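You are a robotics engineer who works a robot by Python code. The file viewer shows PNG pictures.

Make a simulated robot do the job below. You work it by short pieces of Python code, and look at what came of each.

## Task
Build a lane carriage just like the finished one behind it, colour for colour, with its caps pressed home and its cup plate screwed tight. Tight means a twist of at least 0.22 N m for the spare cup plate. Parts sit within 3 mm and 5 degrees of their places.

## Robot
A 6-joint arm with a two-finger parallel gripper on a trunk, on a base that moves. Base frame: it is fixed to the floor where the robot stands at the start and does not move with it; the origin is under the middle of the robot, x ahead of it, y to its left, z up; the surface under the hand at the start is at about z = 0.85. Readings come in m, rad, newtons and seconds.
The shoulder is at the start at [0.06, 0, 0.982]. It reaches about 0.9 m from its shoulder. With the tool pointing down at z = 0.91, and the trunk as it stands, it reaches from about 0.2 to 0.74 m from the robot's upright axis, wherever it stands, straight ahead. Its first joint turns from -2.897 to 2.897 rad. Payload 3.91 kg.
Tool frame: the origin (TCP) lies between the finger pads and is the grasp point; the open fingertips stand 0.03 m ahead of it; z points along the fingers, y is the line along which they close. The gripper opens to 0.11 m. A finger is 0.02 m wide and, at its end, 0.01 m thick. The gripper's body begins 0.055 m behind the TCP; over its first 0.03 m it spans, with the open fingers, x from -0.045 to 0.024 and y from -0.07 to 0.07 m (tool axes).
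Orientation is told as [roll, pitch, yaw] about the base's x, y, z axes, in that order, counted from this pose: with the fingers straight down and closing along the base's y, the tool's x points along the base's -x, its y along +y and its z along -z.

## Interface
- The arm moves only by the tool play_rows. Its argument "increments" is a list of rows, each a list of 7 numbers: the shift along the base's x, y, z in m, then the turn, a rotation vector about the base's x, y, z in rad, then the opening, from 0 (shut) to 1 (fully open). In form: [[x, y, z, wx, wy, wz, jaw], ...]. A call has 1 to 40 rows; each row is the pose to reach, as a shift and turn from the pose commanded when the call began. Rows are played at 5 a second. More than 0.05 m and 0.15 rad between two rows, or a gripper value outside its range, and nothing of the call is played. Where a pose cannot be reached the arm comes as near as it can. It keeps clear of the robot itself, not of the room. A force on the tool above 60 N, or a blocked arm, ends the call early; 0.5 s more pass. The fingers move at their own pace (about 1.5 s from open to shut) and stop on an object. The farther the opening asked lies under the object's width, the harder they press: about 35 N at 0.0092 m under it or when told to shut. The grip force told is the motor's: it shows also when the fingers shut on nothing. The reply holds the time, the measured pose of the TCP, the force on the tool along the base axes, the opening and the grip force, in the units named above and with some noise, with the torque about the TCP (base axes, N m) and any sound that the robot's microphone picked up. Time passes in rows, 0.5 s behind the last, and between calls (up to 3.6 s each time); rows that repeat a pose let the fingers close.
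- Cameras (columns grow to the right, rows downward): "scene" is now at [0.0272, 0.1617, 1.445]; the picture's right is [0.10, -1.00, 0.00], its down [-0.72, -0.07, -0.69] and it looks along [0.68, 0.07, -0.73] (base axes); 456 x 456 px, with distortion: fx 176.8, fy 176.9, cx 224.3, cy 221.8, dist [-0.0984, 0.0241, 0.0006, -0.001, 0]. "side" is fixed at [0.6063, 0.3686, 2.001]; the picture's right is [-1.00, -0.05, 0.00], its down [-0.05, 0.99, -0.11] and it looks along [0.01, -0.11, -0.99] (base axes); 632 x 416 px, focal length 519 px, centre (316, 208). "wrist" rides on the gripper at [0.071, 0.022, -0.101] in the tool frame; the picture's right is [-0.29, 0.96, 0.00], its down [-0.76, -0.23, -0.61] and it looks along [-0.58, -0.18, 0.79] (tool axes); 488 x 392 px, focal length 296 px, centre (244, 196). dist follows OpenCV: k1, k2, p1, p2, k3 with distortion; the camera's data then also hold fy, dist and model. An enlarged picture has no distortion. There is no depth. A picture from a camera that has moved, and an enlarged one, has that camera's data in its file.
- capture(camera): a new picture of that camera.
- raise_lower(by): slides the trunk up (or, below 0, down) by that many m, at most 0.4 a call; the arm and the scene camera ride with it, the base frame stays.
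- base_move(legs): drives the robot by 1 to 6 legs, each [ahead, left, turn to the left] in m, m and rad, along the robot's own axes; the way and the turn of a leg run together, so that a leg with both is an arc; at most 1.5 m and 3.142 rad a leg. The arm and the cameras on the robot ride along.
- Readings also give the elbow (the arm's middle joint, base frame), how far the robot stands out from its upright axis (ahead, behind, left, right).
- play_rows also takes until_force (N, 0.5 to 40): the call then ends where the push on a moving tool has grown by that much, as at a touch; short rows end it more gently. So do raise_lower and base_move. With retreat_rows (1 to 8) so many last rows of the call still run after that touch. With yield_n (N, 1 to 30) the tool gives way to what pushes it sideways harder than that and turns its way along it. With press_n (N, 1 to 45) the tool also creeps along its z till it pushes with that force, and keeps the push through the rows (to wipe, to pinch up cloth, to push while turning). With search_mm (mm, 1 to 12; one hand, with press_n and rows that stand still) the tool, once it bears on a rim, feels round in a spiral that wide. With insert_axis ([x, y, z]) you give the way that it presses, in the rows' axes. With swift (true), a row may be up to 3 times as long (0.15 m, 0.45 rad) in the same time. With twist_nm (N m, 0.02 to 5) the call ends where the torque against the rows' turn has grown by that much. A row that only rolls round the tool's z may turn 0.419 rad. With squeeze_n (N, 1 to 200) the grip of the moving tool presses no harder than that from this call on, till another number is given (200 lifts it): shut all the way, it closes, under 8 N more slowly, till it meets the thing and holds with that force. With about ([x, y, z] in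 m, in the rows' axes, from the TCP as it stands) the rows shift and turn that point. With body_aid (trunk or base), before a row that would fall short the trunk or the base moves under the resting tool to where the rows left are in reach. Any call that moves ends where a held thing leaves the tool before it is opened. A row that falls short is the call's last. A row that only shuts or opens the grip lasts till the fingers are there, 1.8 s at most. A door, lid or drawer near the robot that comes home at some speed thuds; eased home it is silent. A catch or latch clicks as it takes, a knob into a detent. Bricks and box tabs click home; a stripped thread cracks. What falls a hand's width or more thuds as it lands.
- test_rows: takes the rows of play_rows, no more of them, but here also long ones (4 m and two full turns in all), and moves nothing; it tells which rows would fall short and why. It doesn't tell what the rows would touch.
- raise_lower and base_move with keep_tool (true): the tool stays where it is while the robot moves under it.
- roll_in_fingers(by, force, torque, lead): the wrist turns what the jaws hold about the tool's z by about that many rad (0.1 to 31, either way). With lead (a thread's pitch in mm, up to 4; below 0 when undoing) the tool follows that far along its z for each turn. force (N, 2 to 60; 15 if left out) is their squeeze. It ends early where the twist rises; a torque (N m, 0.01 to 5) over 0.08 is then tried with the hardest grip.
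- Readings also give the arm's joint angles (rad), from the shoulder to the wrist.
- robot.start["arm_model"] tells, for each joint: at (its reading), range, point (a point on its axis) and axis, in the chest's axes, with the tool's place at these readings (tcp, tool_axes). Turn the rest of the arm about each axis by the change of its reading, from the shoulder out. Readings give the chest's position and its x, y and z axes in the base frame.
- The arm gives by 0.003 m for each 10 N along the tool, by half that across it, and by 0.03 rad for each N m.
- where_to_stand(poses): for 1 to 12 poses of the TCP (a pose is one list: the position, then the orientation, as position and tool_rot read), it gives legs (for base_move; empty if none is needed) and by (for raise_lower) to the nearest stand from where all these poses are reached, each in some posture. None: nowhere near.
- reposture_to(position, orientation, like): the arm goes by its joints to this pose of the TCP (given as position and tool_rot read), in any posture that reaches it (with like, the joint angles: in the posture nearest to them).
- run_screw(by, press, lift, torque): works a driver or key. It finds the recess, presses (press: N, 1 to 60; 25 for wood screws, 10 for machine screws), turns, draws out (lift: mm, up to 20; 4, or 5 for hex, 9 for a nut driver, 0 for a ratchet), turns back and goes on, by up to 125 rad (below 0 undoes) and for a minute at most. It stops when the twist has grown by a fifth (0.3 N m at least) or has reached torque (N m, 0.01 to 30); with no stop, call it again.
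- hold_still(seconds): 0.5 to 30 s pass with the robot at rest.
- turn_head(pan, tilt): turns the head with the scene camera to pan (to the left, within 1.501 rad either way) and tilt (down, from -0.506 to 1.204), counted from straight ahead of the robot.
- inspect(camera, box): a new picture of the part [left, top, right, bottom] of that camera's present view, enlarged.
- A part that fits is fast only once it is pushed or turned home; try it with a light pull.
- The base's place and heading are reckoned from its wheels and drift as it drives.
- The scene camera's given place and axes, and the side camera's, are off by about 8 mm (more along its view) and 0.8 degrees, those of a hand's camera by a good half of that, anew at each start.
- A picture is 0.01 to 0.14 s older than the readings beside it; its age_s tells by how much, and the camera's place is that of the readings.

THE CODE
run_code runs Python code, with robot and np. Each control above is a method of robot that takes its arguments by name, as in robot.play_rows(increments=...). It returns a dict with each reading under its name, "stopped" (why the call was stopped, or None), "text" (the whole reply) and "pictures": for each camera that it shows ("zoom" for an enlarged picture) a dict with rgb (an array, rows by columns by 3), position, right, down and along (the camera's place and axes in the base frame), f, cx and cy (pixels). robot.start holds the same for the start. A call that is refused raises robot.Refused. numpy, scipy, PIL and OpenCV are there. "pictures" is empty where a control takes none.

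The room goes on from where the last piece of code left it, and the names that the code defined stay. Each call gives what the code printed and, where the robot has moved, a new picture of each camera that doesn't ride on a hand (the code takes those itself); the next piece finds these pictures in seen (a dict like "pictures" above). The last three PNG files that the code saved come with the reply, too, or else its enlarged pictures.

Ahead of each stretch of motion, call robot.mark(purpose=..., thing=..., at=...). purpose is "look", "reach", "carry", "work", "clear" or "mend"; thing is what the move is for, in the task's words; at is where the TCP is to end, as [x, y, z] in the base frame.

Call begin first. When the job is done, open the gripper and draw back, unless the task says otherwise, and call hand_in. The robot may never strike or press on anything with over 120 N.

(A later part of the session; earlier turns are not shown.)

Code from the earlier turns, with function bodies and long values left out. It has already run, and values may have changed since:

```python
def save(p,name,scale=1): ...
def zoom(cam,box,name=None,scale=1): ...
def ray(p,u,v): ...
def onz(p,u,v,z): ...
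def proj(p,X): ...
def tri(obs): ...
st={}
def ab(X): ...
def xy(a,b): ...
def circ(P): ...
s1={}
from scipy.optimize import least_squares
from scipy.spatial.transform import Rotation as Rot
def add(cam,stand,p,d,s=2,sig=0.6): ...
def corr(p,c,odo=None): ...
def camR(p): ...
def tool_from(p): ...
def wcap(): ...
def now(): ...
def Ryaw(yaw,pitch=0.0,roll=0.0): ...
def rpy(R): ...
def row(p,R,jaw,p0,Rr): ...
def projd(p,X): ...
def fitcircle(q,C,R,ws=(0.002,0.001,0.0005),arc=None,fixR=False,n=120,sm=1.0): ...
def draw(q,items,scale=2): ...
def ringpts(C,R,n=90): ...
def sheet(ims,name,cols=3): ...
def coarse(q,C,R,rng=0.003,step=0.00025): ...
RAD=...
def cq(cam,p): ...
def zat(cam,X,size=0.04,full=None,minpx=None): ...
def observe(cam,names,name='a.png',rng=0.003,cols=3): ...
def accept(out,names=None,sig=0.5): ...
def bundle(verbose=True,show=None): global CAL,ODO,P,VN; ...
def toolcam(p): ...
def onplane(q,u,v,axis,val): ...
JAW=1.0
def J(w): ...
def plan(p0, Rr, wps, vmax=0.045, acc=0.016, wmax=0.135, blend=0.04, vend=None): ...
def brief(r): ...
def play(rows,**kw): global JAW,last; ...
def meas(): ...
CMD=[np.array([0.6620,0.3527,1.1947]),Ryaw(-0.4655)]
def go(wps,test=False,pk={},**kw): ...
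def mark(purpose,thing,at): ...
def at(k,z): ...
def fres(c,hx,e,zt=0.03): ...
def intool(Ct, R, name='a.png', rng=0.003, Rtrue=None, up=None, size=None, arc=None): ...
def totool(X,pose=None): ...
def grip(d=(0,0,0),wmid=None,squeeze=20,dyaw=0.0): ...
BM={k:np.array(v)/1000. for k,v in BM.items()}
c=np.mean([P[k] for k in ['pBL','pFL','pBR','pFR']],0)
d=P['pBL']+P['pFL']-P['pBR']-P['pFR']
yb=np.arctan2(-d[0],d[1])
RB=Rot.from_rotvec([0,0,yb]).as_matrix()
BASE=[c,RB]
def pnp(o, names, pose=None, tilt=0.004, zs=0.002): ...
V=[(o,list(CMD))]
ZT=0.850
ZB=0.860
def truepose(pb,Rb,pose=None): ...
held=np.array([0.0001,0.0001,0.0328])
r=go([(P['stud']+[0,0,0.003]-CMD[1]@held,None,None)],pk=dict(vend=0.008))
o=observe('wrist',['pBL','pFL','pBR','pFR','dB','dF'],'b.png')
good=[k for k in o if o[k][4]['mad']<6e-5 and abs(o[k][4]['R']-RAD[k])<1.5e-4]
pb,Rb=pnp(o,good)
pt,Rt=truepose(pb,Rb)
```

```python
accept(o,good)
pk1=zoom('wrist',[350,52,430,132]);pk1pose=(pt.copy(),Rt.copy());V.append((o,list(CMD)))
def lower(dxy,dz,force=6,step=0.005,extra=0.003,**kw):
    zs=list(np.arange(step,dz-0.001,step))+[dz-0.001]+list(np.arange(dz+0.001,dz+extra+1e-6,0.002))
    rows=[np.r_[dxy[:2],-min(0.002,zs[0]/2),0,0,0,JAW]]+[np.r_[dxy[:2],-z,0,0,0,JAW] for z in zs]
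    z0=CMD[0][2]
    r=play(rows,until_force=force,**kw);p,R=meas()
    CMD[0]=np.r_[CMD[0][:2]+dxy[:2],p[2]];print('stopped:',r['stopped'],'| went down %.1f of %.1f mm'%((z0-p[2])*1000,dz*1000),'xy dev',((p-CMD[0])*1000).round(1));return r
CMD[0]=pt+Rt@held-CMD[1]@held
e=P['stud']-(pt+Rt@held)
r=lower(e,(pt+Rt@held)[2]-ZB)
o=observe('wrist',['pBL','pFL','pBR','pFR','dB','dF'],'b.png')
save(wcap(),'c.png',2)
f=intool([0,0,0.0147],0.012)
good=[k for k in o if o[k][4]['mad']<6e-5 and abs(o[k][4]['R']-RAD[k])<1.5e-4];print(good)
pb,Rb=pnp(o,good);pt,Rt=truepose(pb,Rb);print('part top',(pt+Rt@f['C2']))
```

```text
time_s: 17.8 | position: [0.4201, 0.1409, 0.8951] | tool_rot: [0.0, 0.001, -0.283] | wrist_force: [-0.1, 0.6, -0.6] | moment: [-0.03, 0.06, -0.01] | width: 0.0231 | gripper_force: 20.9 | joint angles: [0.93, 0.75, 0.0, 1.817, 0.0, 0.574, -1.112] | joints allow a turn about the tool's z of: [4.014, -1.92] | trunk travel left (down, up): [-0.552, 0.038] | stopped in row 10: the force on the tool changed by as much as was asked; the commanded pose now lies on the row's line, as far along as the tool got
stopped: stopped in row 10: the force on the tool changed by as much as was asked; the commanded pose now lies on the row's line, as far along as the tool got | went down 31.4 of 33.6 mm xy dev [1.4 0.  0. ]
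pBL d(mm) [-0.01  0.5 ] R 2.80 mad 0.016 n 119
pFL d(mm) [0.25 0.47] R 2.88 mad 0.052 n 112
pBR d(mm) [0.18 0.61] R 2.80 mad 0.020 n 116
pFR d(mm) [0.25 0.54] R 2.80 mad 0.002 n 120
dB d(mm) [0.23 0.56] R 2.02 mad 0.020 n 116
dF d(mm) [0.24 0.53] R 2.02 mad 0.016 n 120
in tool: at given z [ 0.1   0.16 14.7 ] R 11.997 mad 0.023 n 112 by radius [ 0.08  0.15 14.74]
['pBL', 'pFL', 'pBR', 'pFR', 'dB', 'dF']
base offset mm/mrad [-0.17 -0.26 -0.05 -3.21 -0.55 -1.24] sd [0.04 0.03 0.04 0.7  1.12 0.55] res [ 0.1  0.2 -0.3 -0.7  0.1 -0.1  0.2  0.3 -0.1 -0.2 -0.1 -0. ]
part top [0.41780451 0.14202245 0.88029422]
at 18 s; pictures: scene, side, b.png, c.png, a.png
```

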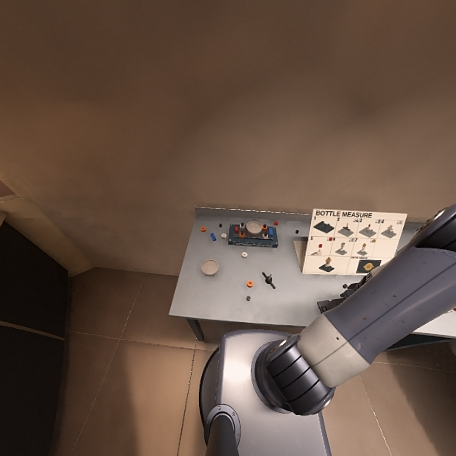

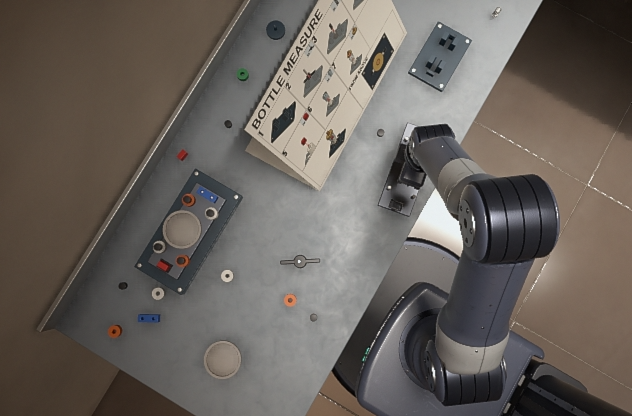

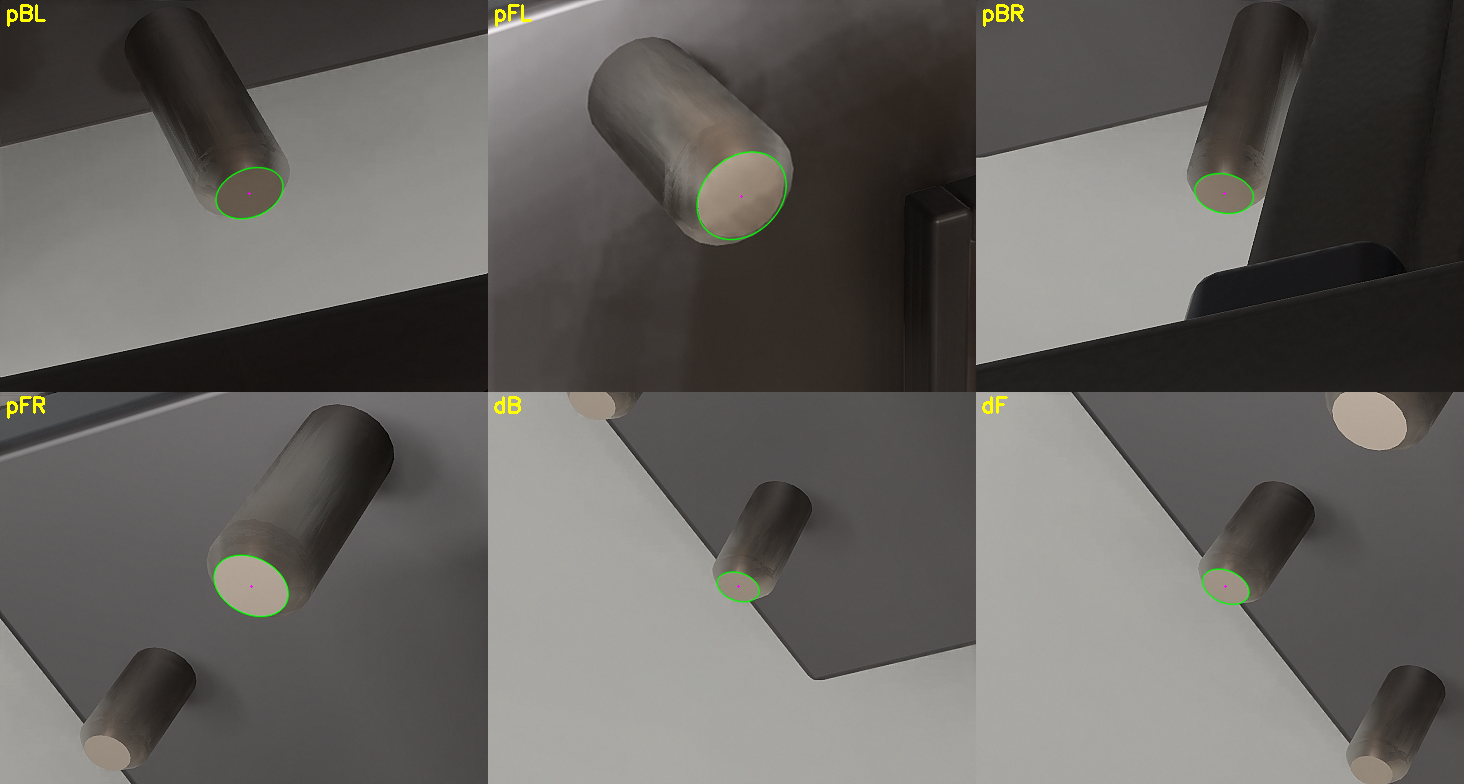

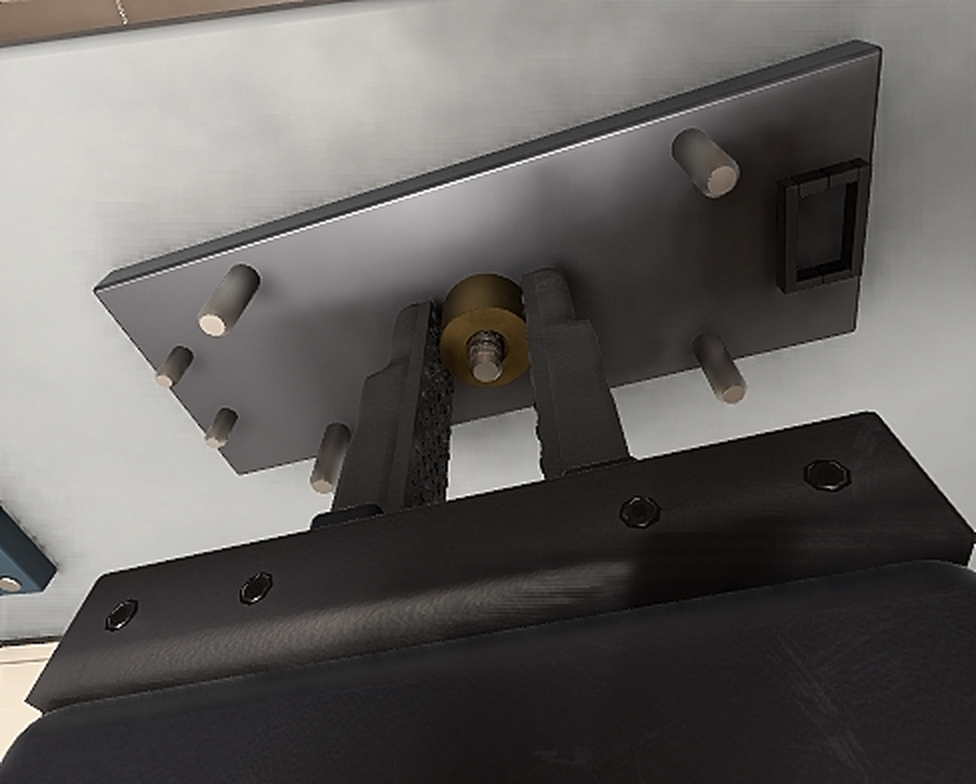

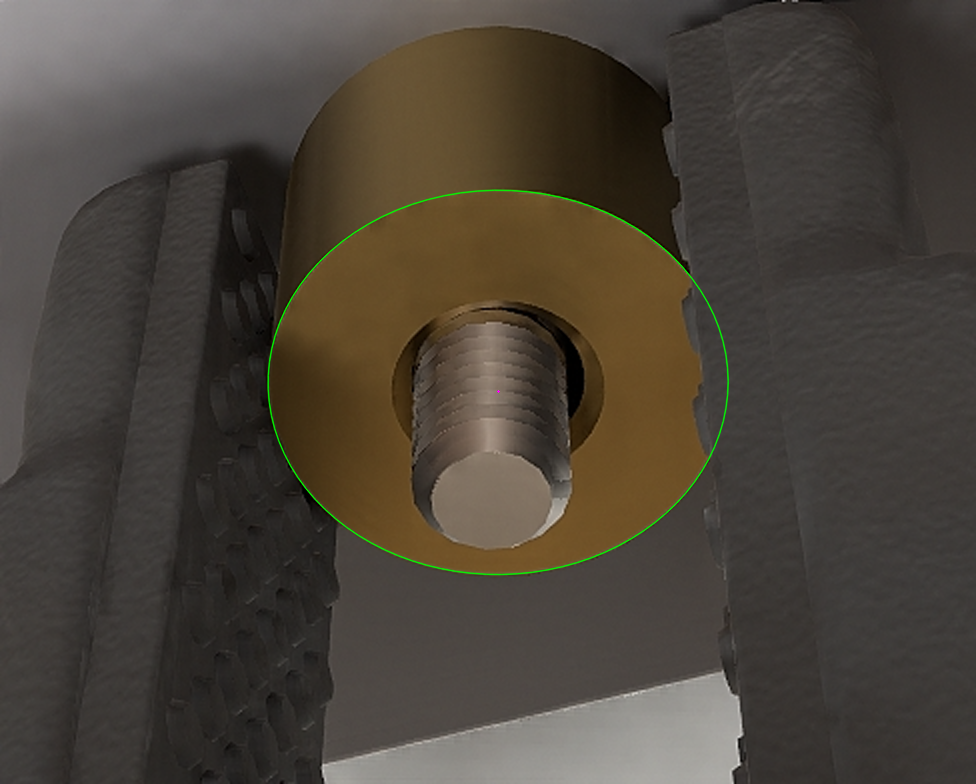

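```python
def worldcam(p,pose):
    q=toolcam(p);pt,Rt=pose;q.update(position=pt+Rt@q['position'],right=Rt@q['right'],down=Rt@q['down'],along=Rt@q['along']);return q
w=wcap();pk2=zoom('wrist',[372,72,452,152]);pk2pose=(pt.copy(),Rt.copy())
for a,b in [((95,291),(147,241)),((857,331),(810,279))]:
    X,rr=tri([(worldcam(w,(pt,Rt)),a[0]/2,a[1]/2),(worldcam(w,pk1pose),b[0]/2,b[1]/2)]);print('plate corner',X.round(4),(BASE[1].T@(X-BASE[0])*1000).round(1))
ZB=0.862
accept(o,good)
CMD[0]=pt+Rt@held-CMD[1]@held
def release(thing,w,up):
    mark('clear',thing,at(CMD[0],up));return play([[0,0,0,0,0,0,J(w)]])
r=release('brass spacer',0.034,0.95)
mark('reach','orange roller',at('or1',ZT+0.033))
r=go([(at(CMD[0],0.955),None,None),(at('or1',0.98),None,J(0.044)),(at('or1',ZT+0.033),None,None)],pk=dict(vend=0.008))
f=intool(totool(P['or1']),0.013)
o=observe('wrist',['or1'],'b.png')
save(wcap(),'c.png',2)
```

```text
plate corner [0.3542 0.0577 0.8619] [-37.  -98.5 -24.1]
plate corner [0.4791 0.2263 0.8641] [ 34.9  98.6 -21.9]
time_s: 18.3 | position: [0.4204, 0.1405, 0.8947] | tool_rot: [0.001, 0.003, -0.283] | wrist_force: [0.7, -0.3, 0.8] | mean force: [-0.16, 0.18, 0.05] | moment: [0.01, 0.01, -0.03] | width: 0.0341 | gripper_force: 0.0 | joint angles: [0.93, 0.752, 0.0, 1.815, 0.0, 0.574, -1.112] | joints allow a turn about the tool's z of: [4.014, -1.92] | trunk travel left (down, up): [-0.552, 0.038]
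time_s: 22.5 | position: [0.6627, 0.4458, 0.8826] | tool_rot: [0.001, 0.0, -0.287] | wrist_force: [0.7, 0.9, -0.1] | moment: [0.0, -0.02, 0.04] | width: 0.0447 | gripper_force: 0.1 | joint angles: [-0.232, 0.705, 0.0, 2.032, 0.0, 0.403, 0.052] | joints allow a turn about the tool's z of: [2.967, -2.967] | trunk travel left (down, up): [-0.552, 0.038]
cmd [0.6613 0.4466 0.883 ] [ 0.     0.    -0.284] cam-cmd [ 0.1 -0.1  0.3] [-0.3  1.1 -0.9] read-cmd [ 1.4 -0.8 -0.4]
in tool: at given z [ 1.04 -0.43 18.7 ] R 13.022 mad 0.012 n 119 by radius [ 1.18 -0.39 18.48]
or1 d(mm) [-0.82 -0.37] R 13.05 mad 0.017 n 118
at 23 s; pictures: scene, side, a.png, b.png, c.png
```

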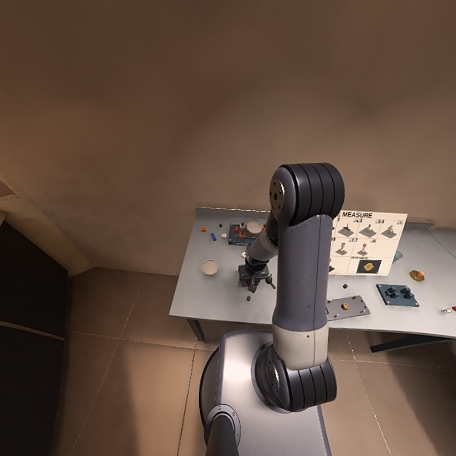

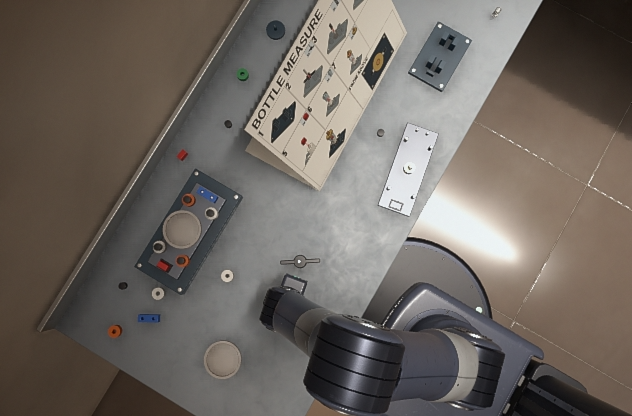

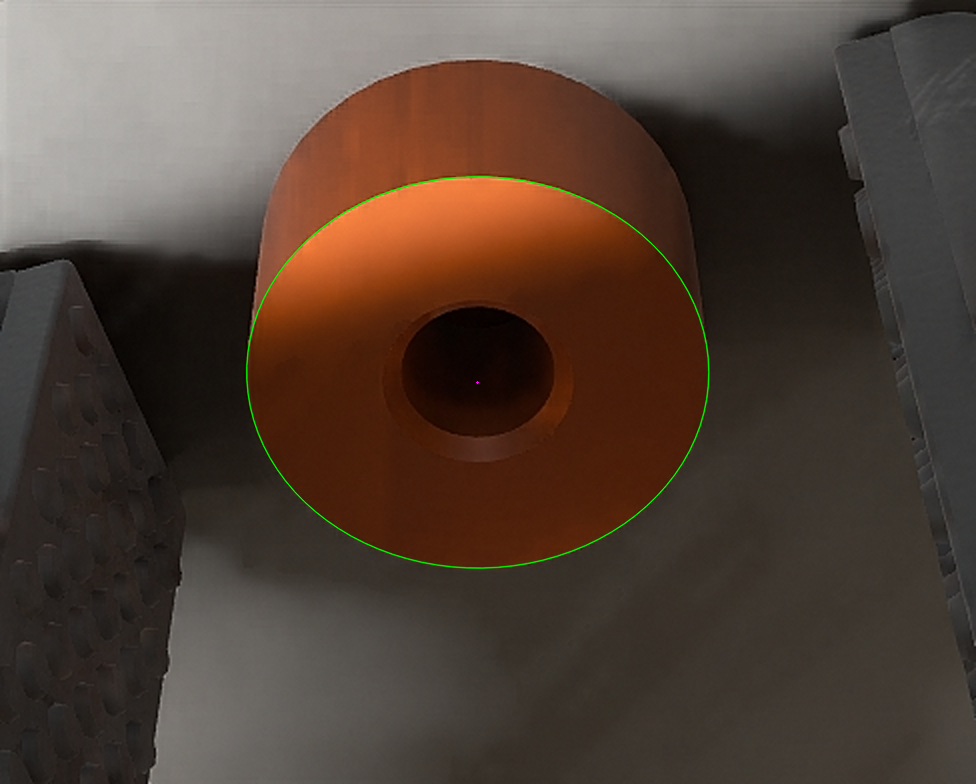

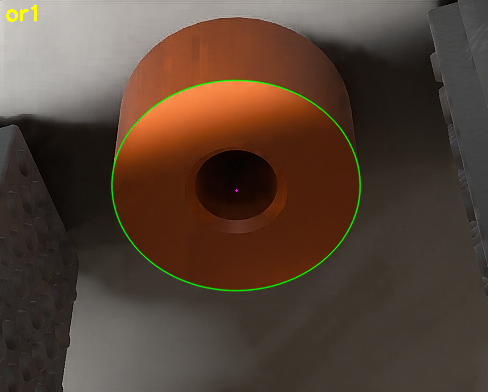

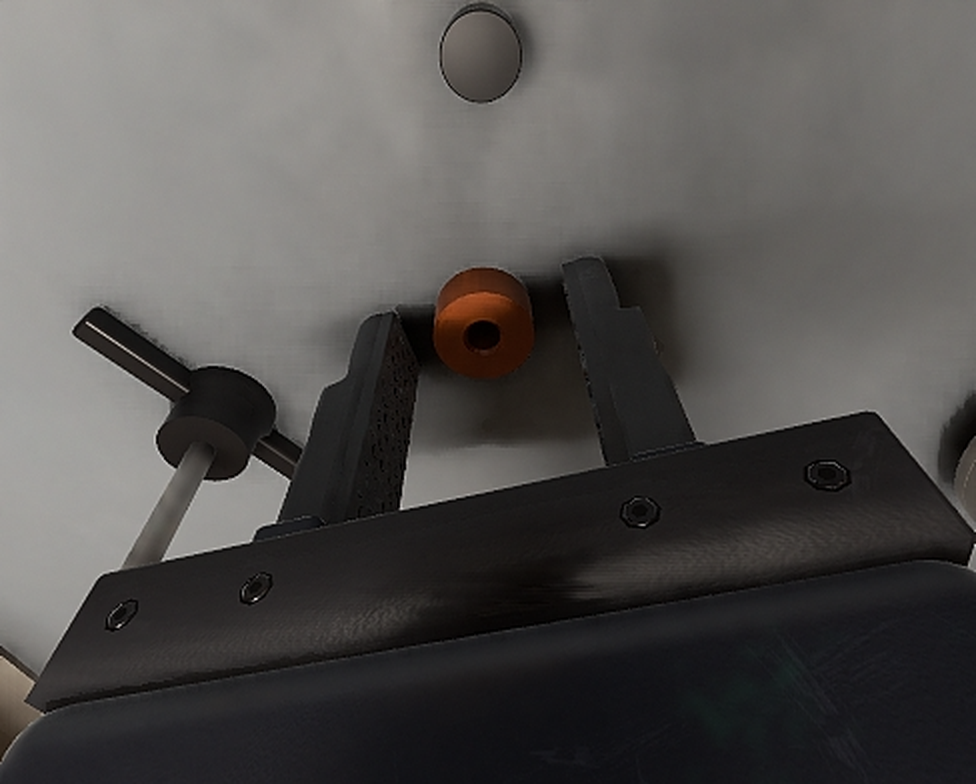

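```python
accept(o);o=observe('wrist',['cap2'],'b.png');accept(o,sig=1)
def goodones(o): return [k for k in o if o[k][4]['mad']<6e-5 and abs(o[k][4]['R']-RAD[k])<max(1.5e-4,0.015*RAD[k]) and o[k][4]['n']>80]
def locate(names,name='b.png'):
    global pt,Rt,o
    o=observe('wrist',names,name);good=goodones(o);print('good',good)
    pb,Rb=pnp(o,good);pt,Rt=truepose(pb,Rb);V.append((o,list(CMD)));return pt,Rt
r=grip()
assert 0.022<r['width']<0.028
c0=f['C2']*[1,0,1];held=c0+[0,0,0.014]
mark('carry','orange roller',at('pFL',ZB)-CMD[1]@held)
tg=P['pFL']+[0,0,0.005]-CMD[1]@held
r=go([(at(CMD[0],0.98),None,None),(at(tg,0.96),None,None),(tg,None,None)],pk=dict(vend=0.009))
f=intool(c0,0.013);held=f['C2']+[0,0,0.014]
locate(['pBL','stud','pBR','pFR','dB','dF']);save(wcap(),'c.png',2)
print('part-pin',(pt+Rt@held-P['pFL'])*1000)
```

```text
cap2 d(mm) [-0.95 -0.1 ] R 8.02 mad 0.010 n 120
time_s: 24.2 | position: [0.6633, 0.4451, 0.8825] | tool_rot: [-0.003, 0.004, -0.287] | wrist_force: [0.8, 0.4, -0.2] | mean force: [-0.08, 0.11, 0.16] | moment: [0.0, -0.02, -0.03] | width: 0.0249 | gripper_force: 20.7 | joint angles: [-0.234, 0.707, 0.0, 2.026, -0.005, 0.412, 0.059] | joints allow a turn about the tool's z of: [2.967, -2.967] | trunk travel left (down, up): [-0.552, 0.038]
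time_s: 27.5 | position: [0.4069, 0.2034, 0.9243] | tool_rot: [-0.001, 0.004, -0.287] | wrist_force: [-0.4, -0.4, -0.3] | moment: [0.03, 0.0, 0.01] | width: 0.0249 | gripper_force: 20.5 | joint angles: [0.93, 0.576, 0.0, 2.03, -0.007, 0.536, -1.103] | joints allow a turn about the tool's z of: [4.014, -1.92] | trunk travel left (down, up): [-0.552, 0.038]
cmd [0.4079 0.2051 0.9235] [ 0.     0.    -0.284] cam-cmd [-1.2 -0.1  0.6] [-0.7  3.3 -3.7] read-cmd [-1.  -1.7  0.8]
in tool: at given z [ 1.28  0.05 18.48] R 13.021 mad 0.020 n 103 by radius [ 1.41  0.09 18.27]
pBL d(mm) [-0.16 -0.47] R 2.81 mad 0.017 n 109
stud d(mm) [-0.16 -0.36] R 3.00 mad 0.017 n 120
pBR d(mm) [-0.2  -0.53] R 2.81 mad 0.016 n 110
pFR d(mm) [-0.23 -0.36] R 2.81 mad 0.012 n 119
dB d(mm) [-0.26 -0.56] R 2.02 mad 0.024 n 111
dF d(mm) [-0.25 -0.45] R 2.02 mad 0.022 n 117
good ['pBL', 'stud', 'pBR', 'pFR', 'dB', 'dF']
base offset mm/mrad [ 1.4  -0.28 -0.68 -1.22 -3.73  1.76] sd [0.05 0.05 0.06 0.64 0.93 0.57] res [ 0.3 -0.1 -0.5  0.1 -0.3 -0.3  0.5  0.2  0.3 -0.1 -0.5  0.1]
part-pin [-1.45957741  0.44595214  6.01695127]
at 27 s; pictures: scene, side, a.png, b.png, c.png
```

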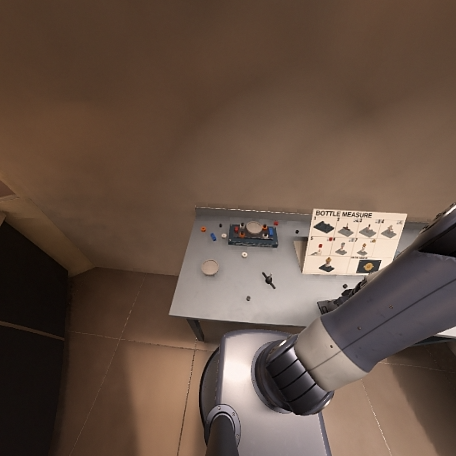

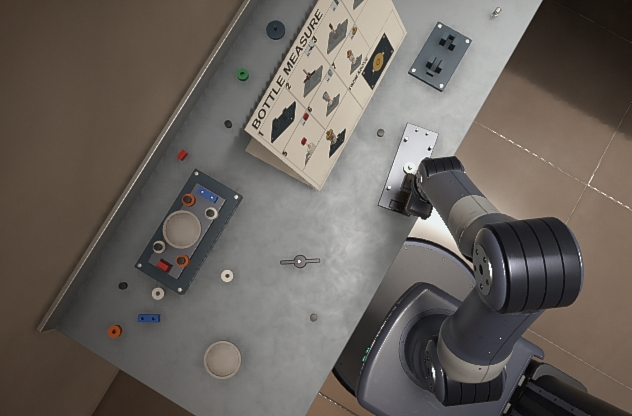

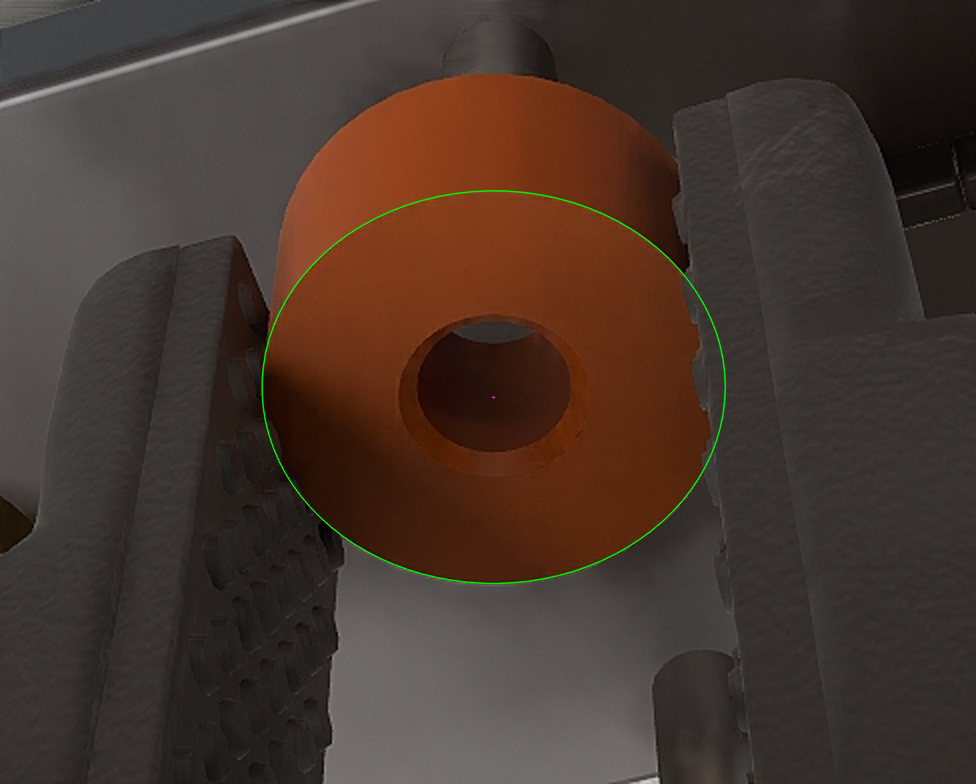

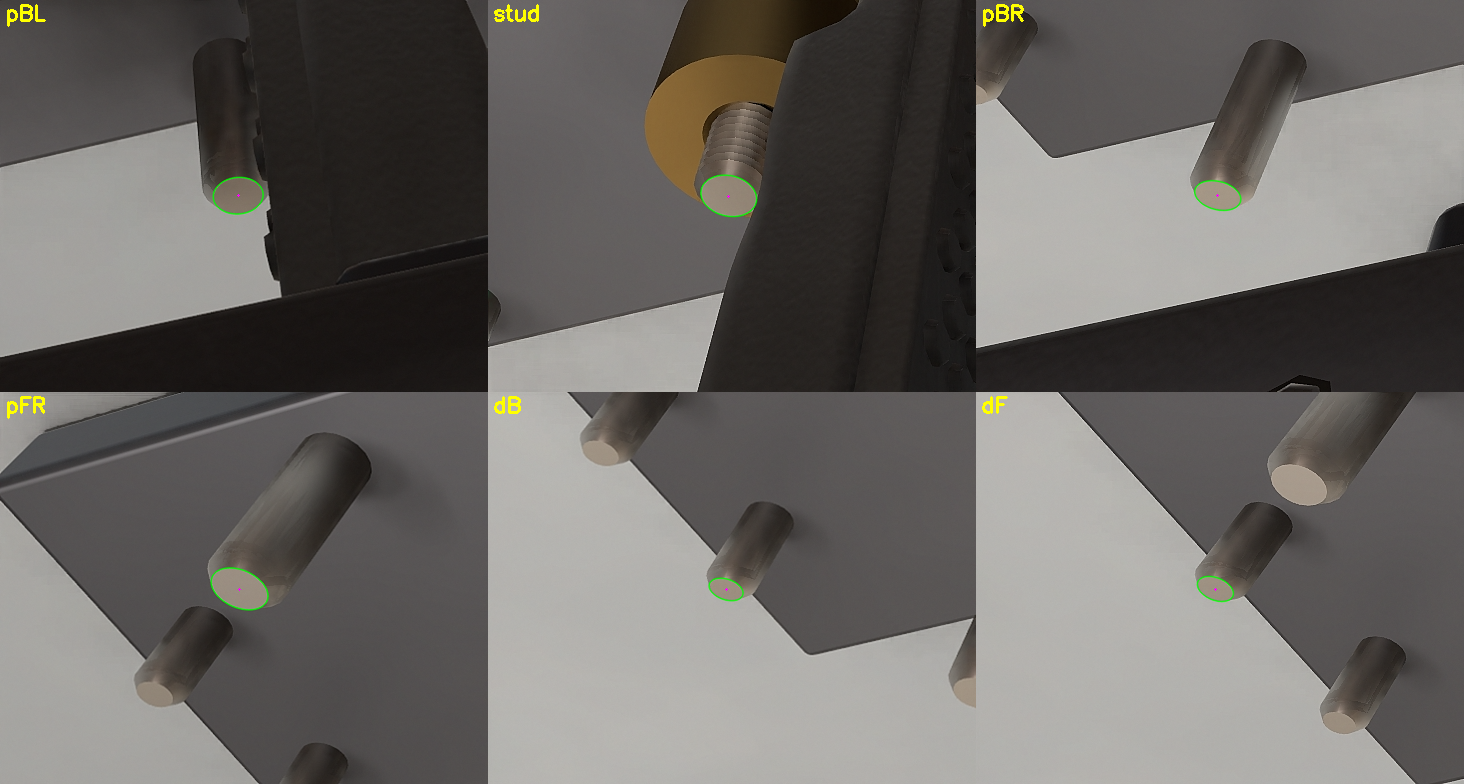

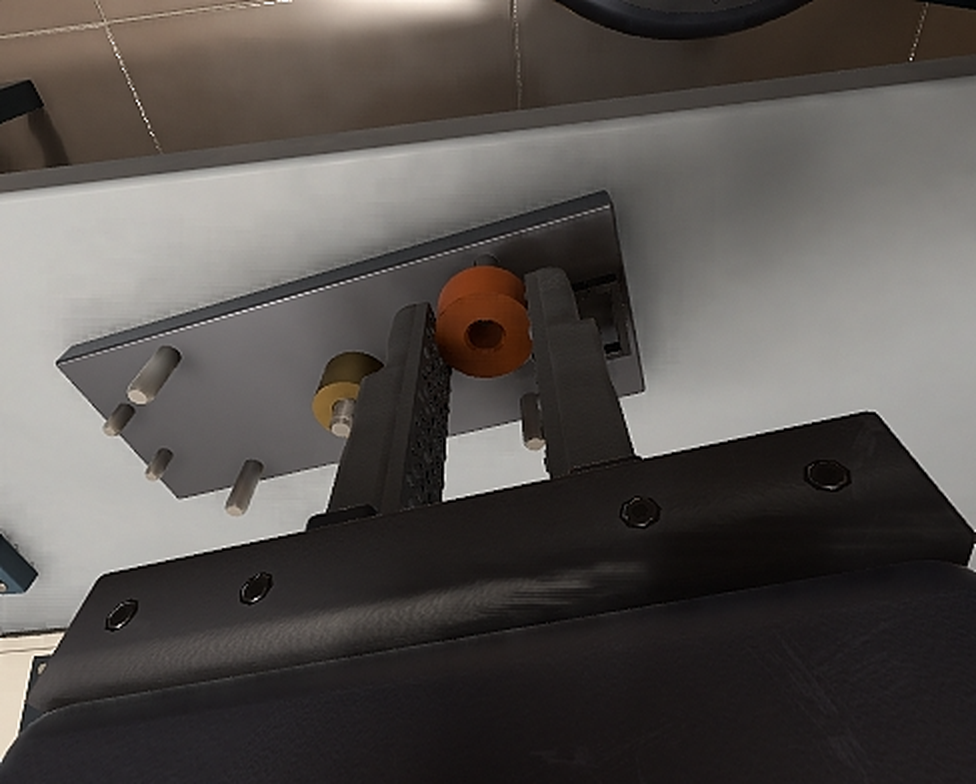

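```python
def insert(pin,zbottom,**kw):
    CMD[0]=pt+Rt@held-CMD[1]@held
    e=P[pin]-(pt+Rt@held)
    return lower(e,(pt+Rt@held)[2]-zbottom,**kw)
r=insert('pFL',ZB)
f=intool(c0,0.013)
locate(['stud','pBR','pFR','dB','dF']);save(wcap(),'c.png',2)
print('part top - pin top',(pt+Rt@f['C2']-P['pFL'])*1000)
```

```text
time_s: 29.9 | position: [0.4102, 0.2036, 0.894] | tool_rot: [-0.001, 0.004, -0.287] | wrist_force: [-1.3, 0.6, 0.8] | moment: [0.0, 0.01, 0.02] | width: 0.0249 | gripper_force: 20.6 | joint angles: [0.923, 0.67, 0.0, 2.025, -0.007, 0.445, -1.096] | joints allow a turn about the tool's z of: [4.014, -1.92] | trunk travel left (down, up): [-0.552, 0.038] | stopped in row 9: the force on the tool changed by as much as was asked; the commanded pose now lies on the row's line, as far along as the tool got
stopped: stopped in row 9: the force on the tool changed by as much as was asked; the commanded pose now lies on the row's line, as far along as the tool got | went down 29.5 of 30.1 mm xy dev [ 1.4 -1.   0. ]
in tool: at given z [ 1.28  0.06 18.48] R 13.026 mad 0.021 n 105 by radius [ 1.44  0.11 18.22]
stud d(mm) [ 1.11 -1.5 ] R 3.03 mad 0.021 n 116
pBR d(mm) [-1.72 -2.4 ] R 2.90 mad 0.155 n 101
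pFR d(mm) [ 0.41 -1.85] R 2.84 mad 0.013 n 115
dB d(mm) [ 0.55 -2.35] R 2.05 mad 0.024 n 113
dF d(mm) [ 0.33 -2.16] R 2.04 mad 0.021 n 114
good ['stud', 'pFR', 'dB', 'dF']
base offset mm/mrad [-0.23  0.47  0.56 -1.66 -3.19 -0.41] sd [0.07 0.13 0.13 0.75 1.35 0.72] res [ 0.1 -0.1 -0.   0.2 -0.  -0.1  0.  -0.1]
part top - pin top [ 0.14601386 -0.43183954 -9.87812127]
at 30 s; pictures: scene, side, a.png, b.png, c.png
```

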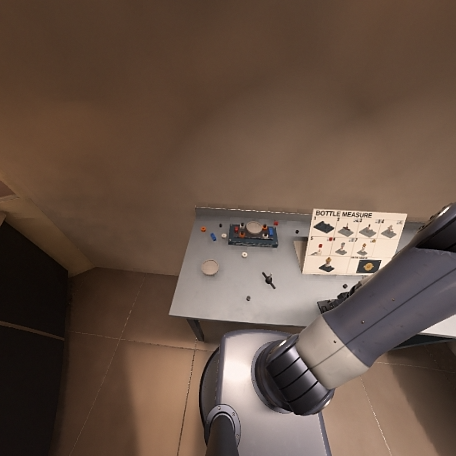

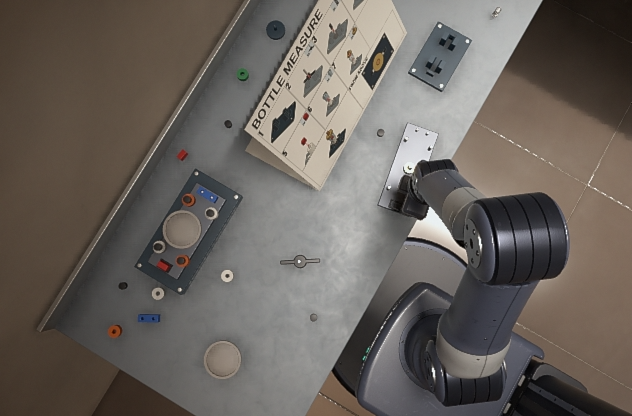

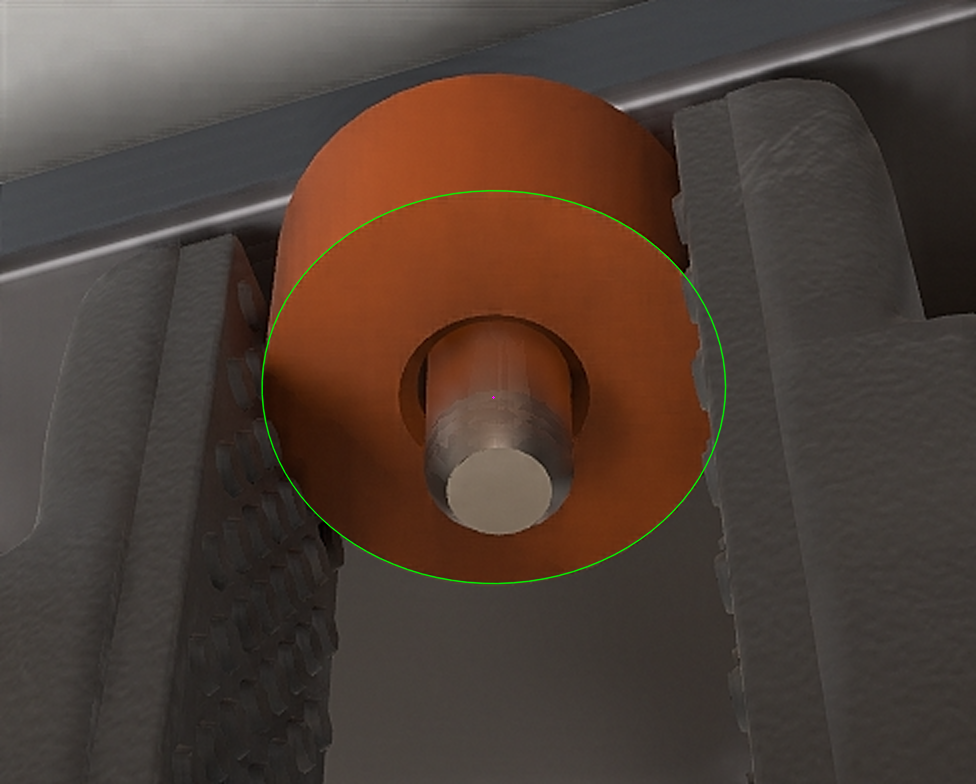

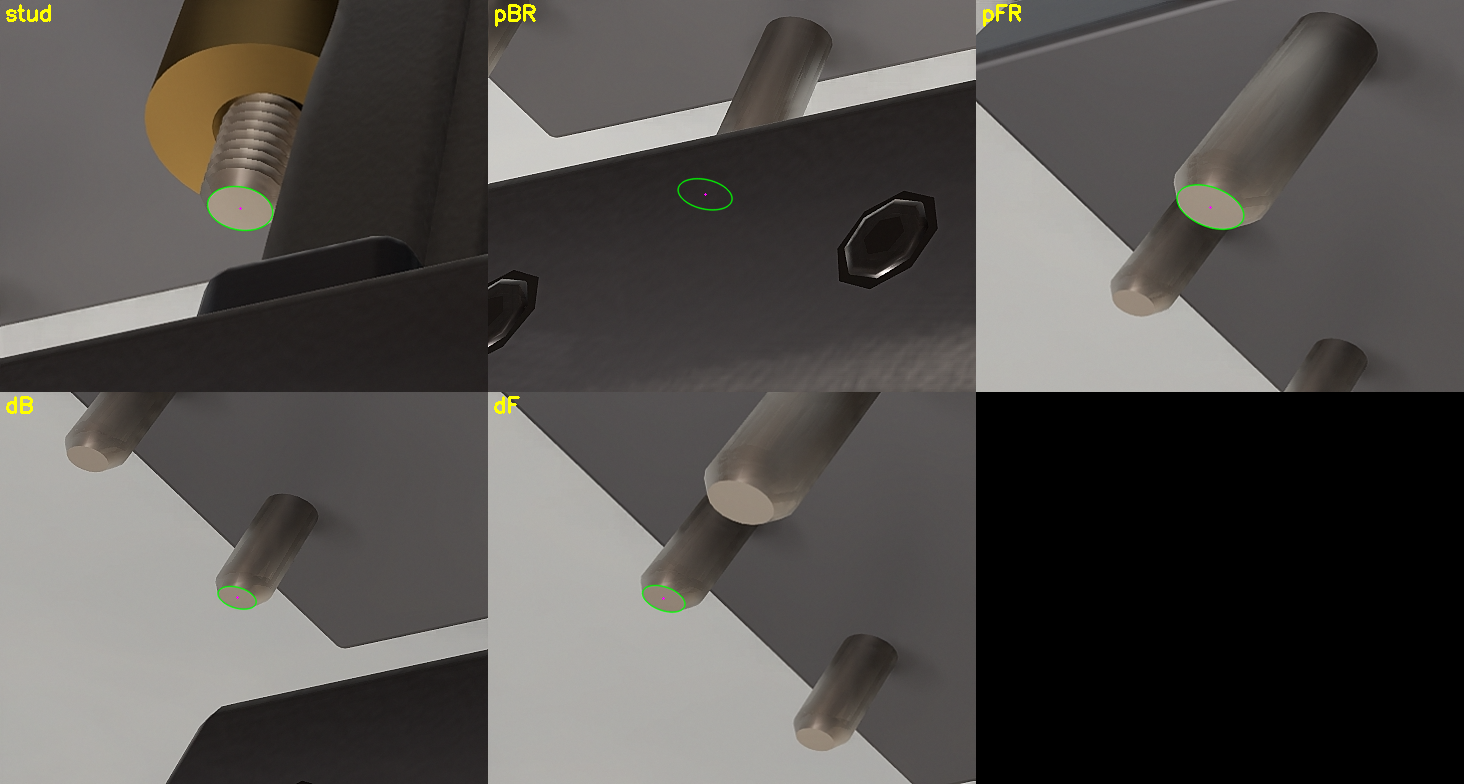

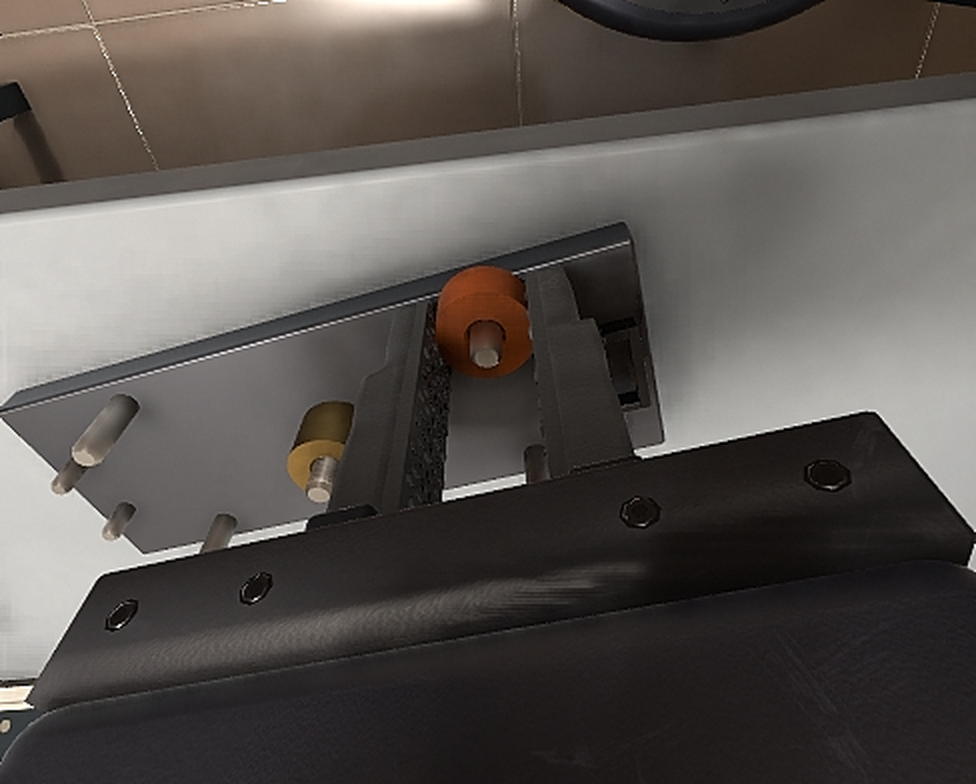

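```python
CMD[0]=pt+Rt@held-CMD[1]@held
r=release('orange roller',0.034,0.95)
mark('reach','white roller',at('wh1',ZT+0.033))
r=go([(at(CMD[0],0.965),None,None),(at('wh1',0.98),None,J(0.044)),(at('wh1',ZT+0.033),None,None)],pk=dict(vend=0.008))
f=intool(totool(P['wh1']),0.013)
o=observe('wrist',['wh1'],'b.png');accept(o,goodones(o))
q0=corr(st['sc_model'],CAL['scene'],ODO);q1=corr(s1['sc_parts'],CAL['scene'])
X,rr=tri([(q0,44/2,30/2),(q1,53/2,44/2)]);print('rail top',ab(X),rr)
print('rail foot',ab(onz(q1,60/2,101/2,ZT)),ab(onz(q1,850/2,146/2,ZT)),'top',ab(onz(q1,850/2,89/2,X[2])))
z=zoom('scene',[130,170,260,300],'b.png',2)
z=zoom('side',[0,100,260,400],'c.png',2)
```

```text
time_s: 31.2 | position: [0.4107, 0.2039, 0.8935] | tool_rot: [-0.001, 0.004, -0.287] | wrist_force: [-0.2, 0.4, 0.0] | mean force: [0.02, 0.08, 0.02] | moment: [0.01, 0.0, -0.02] | width: 0.0339 | gripper_force: 0.0 | joint angles: [0.922, 0.672, 0.0, 2.026, -0.007, 0.443, -1.094] | joints allow a turn about the tool's z of: [4.014, -1.92] | trunk travel left (down, up): [-0.552, 0.038]
time_s: 35.7 | position: [0.8052, 0.402, 0.8811] | tool_rot: [-0.001, 0.004, -0.285] | wrist_force: [-0.2, -0.4, 1.2] | moment: [0.02, 0.01, -0.01] | width: 0.0429 | gripper_force: 0.1 | joint angles: [-0.213, 0.908, 0.0, 1.515, -0.002, 0.721, 0.033] | joints allow a turn about the tool's z of: [2.967, -2.967] | trunk travel left (down, up): [-0.552, 0.038]
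cmd [0.802  0.4031 0.883 ] [ 0.     0.    -0.284] cam-cmd [ 2.3  0.6 -1.2] [ 1.4  2.9 -1. ] read-cmd [ 3.2 -1.1 -1.9]
in tool: at given z [ 2.13 -0.78 18.68] R 13.135 mad 0.012 n 120 by radius [ 2.93 -0.53 17.35]
wh1 d(mm) [-0.63  0.89] R 12.99 mad 0.014 n 120
rail top [0.788 1.02  0.911] [0.0002 0.0002]
rail foot [0.79  1.022 0.85 ] [0.799 0.344 0.85 ] top [0.794 0.369 0.911]
at 36 s; pictures: scene, side, a.png, b.png, c.png
```

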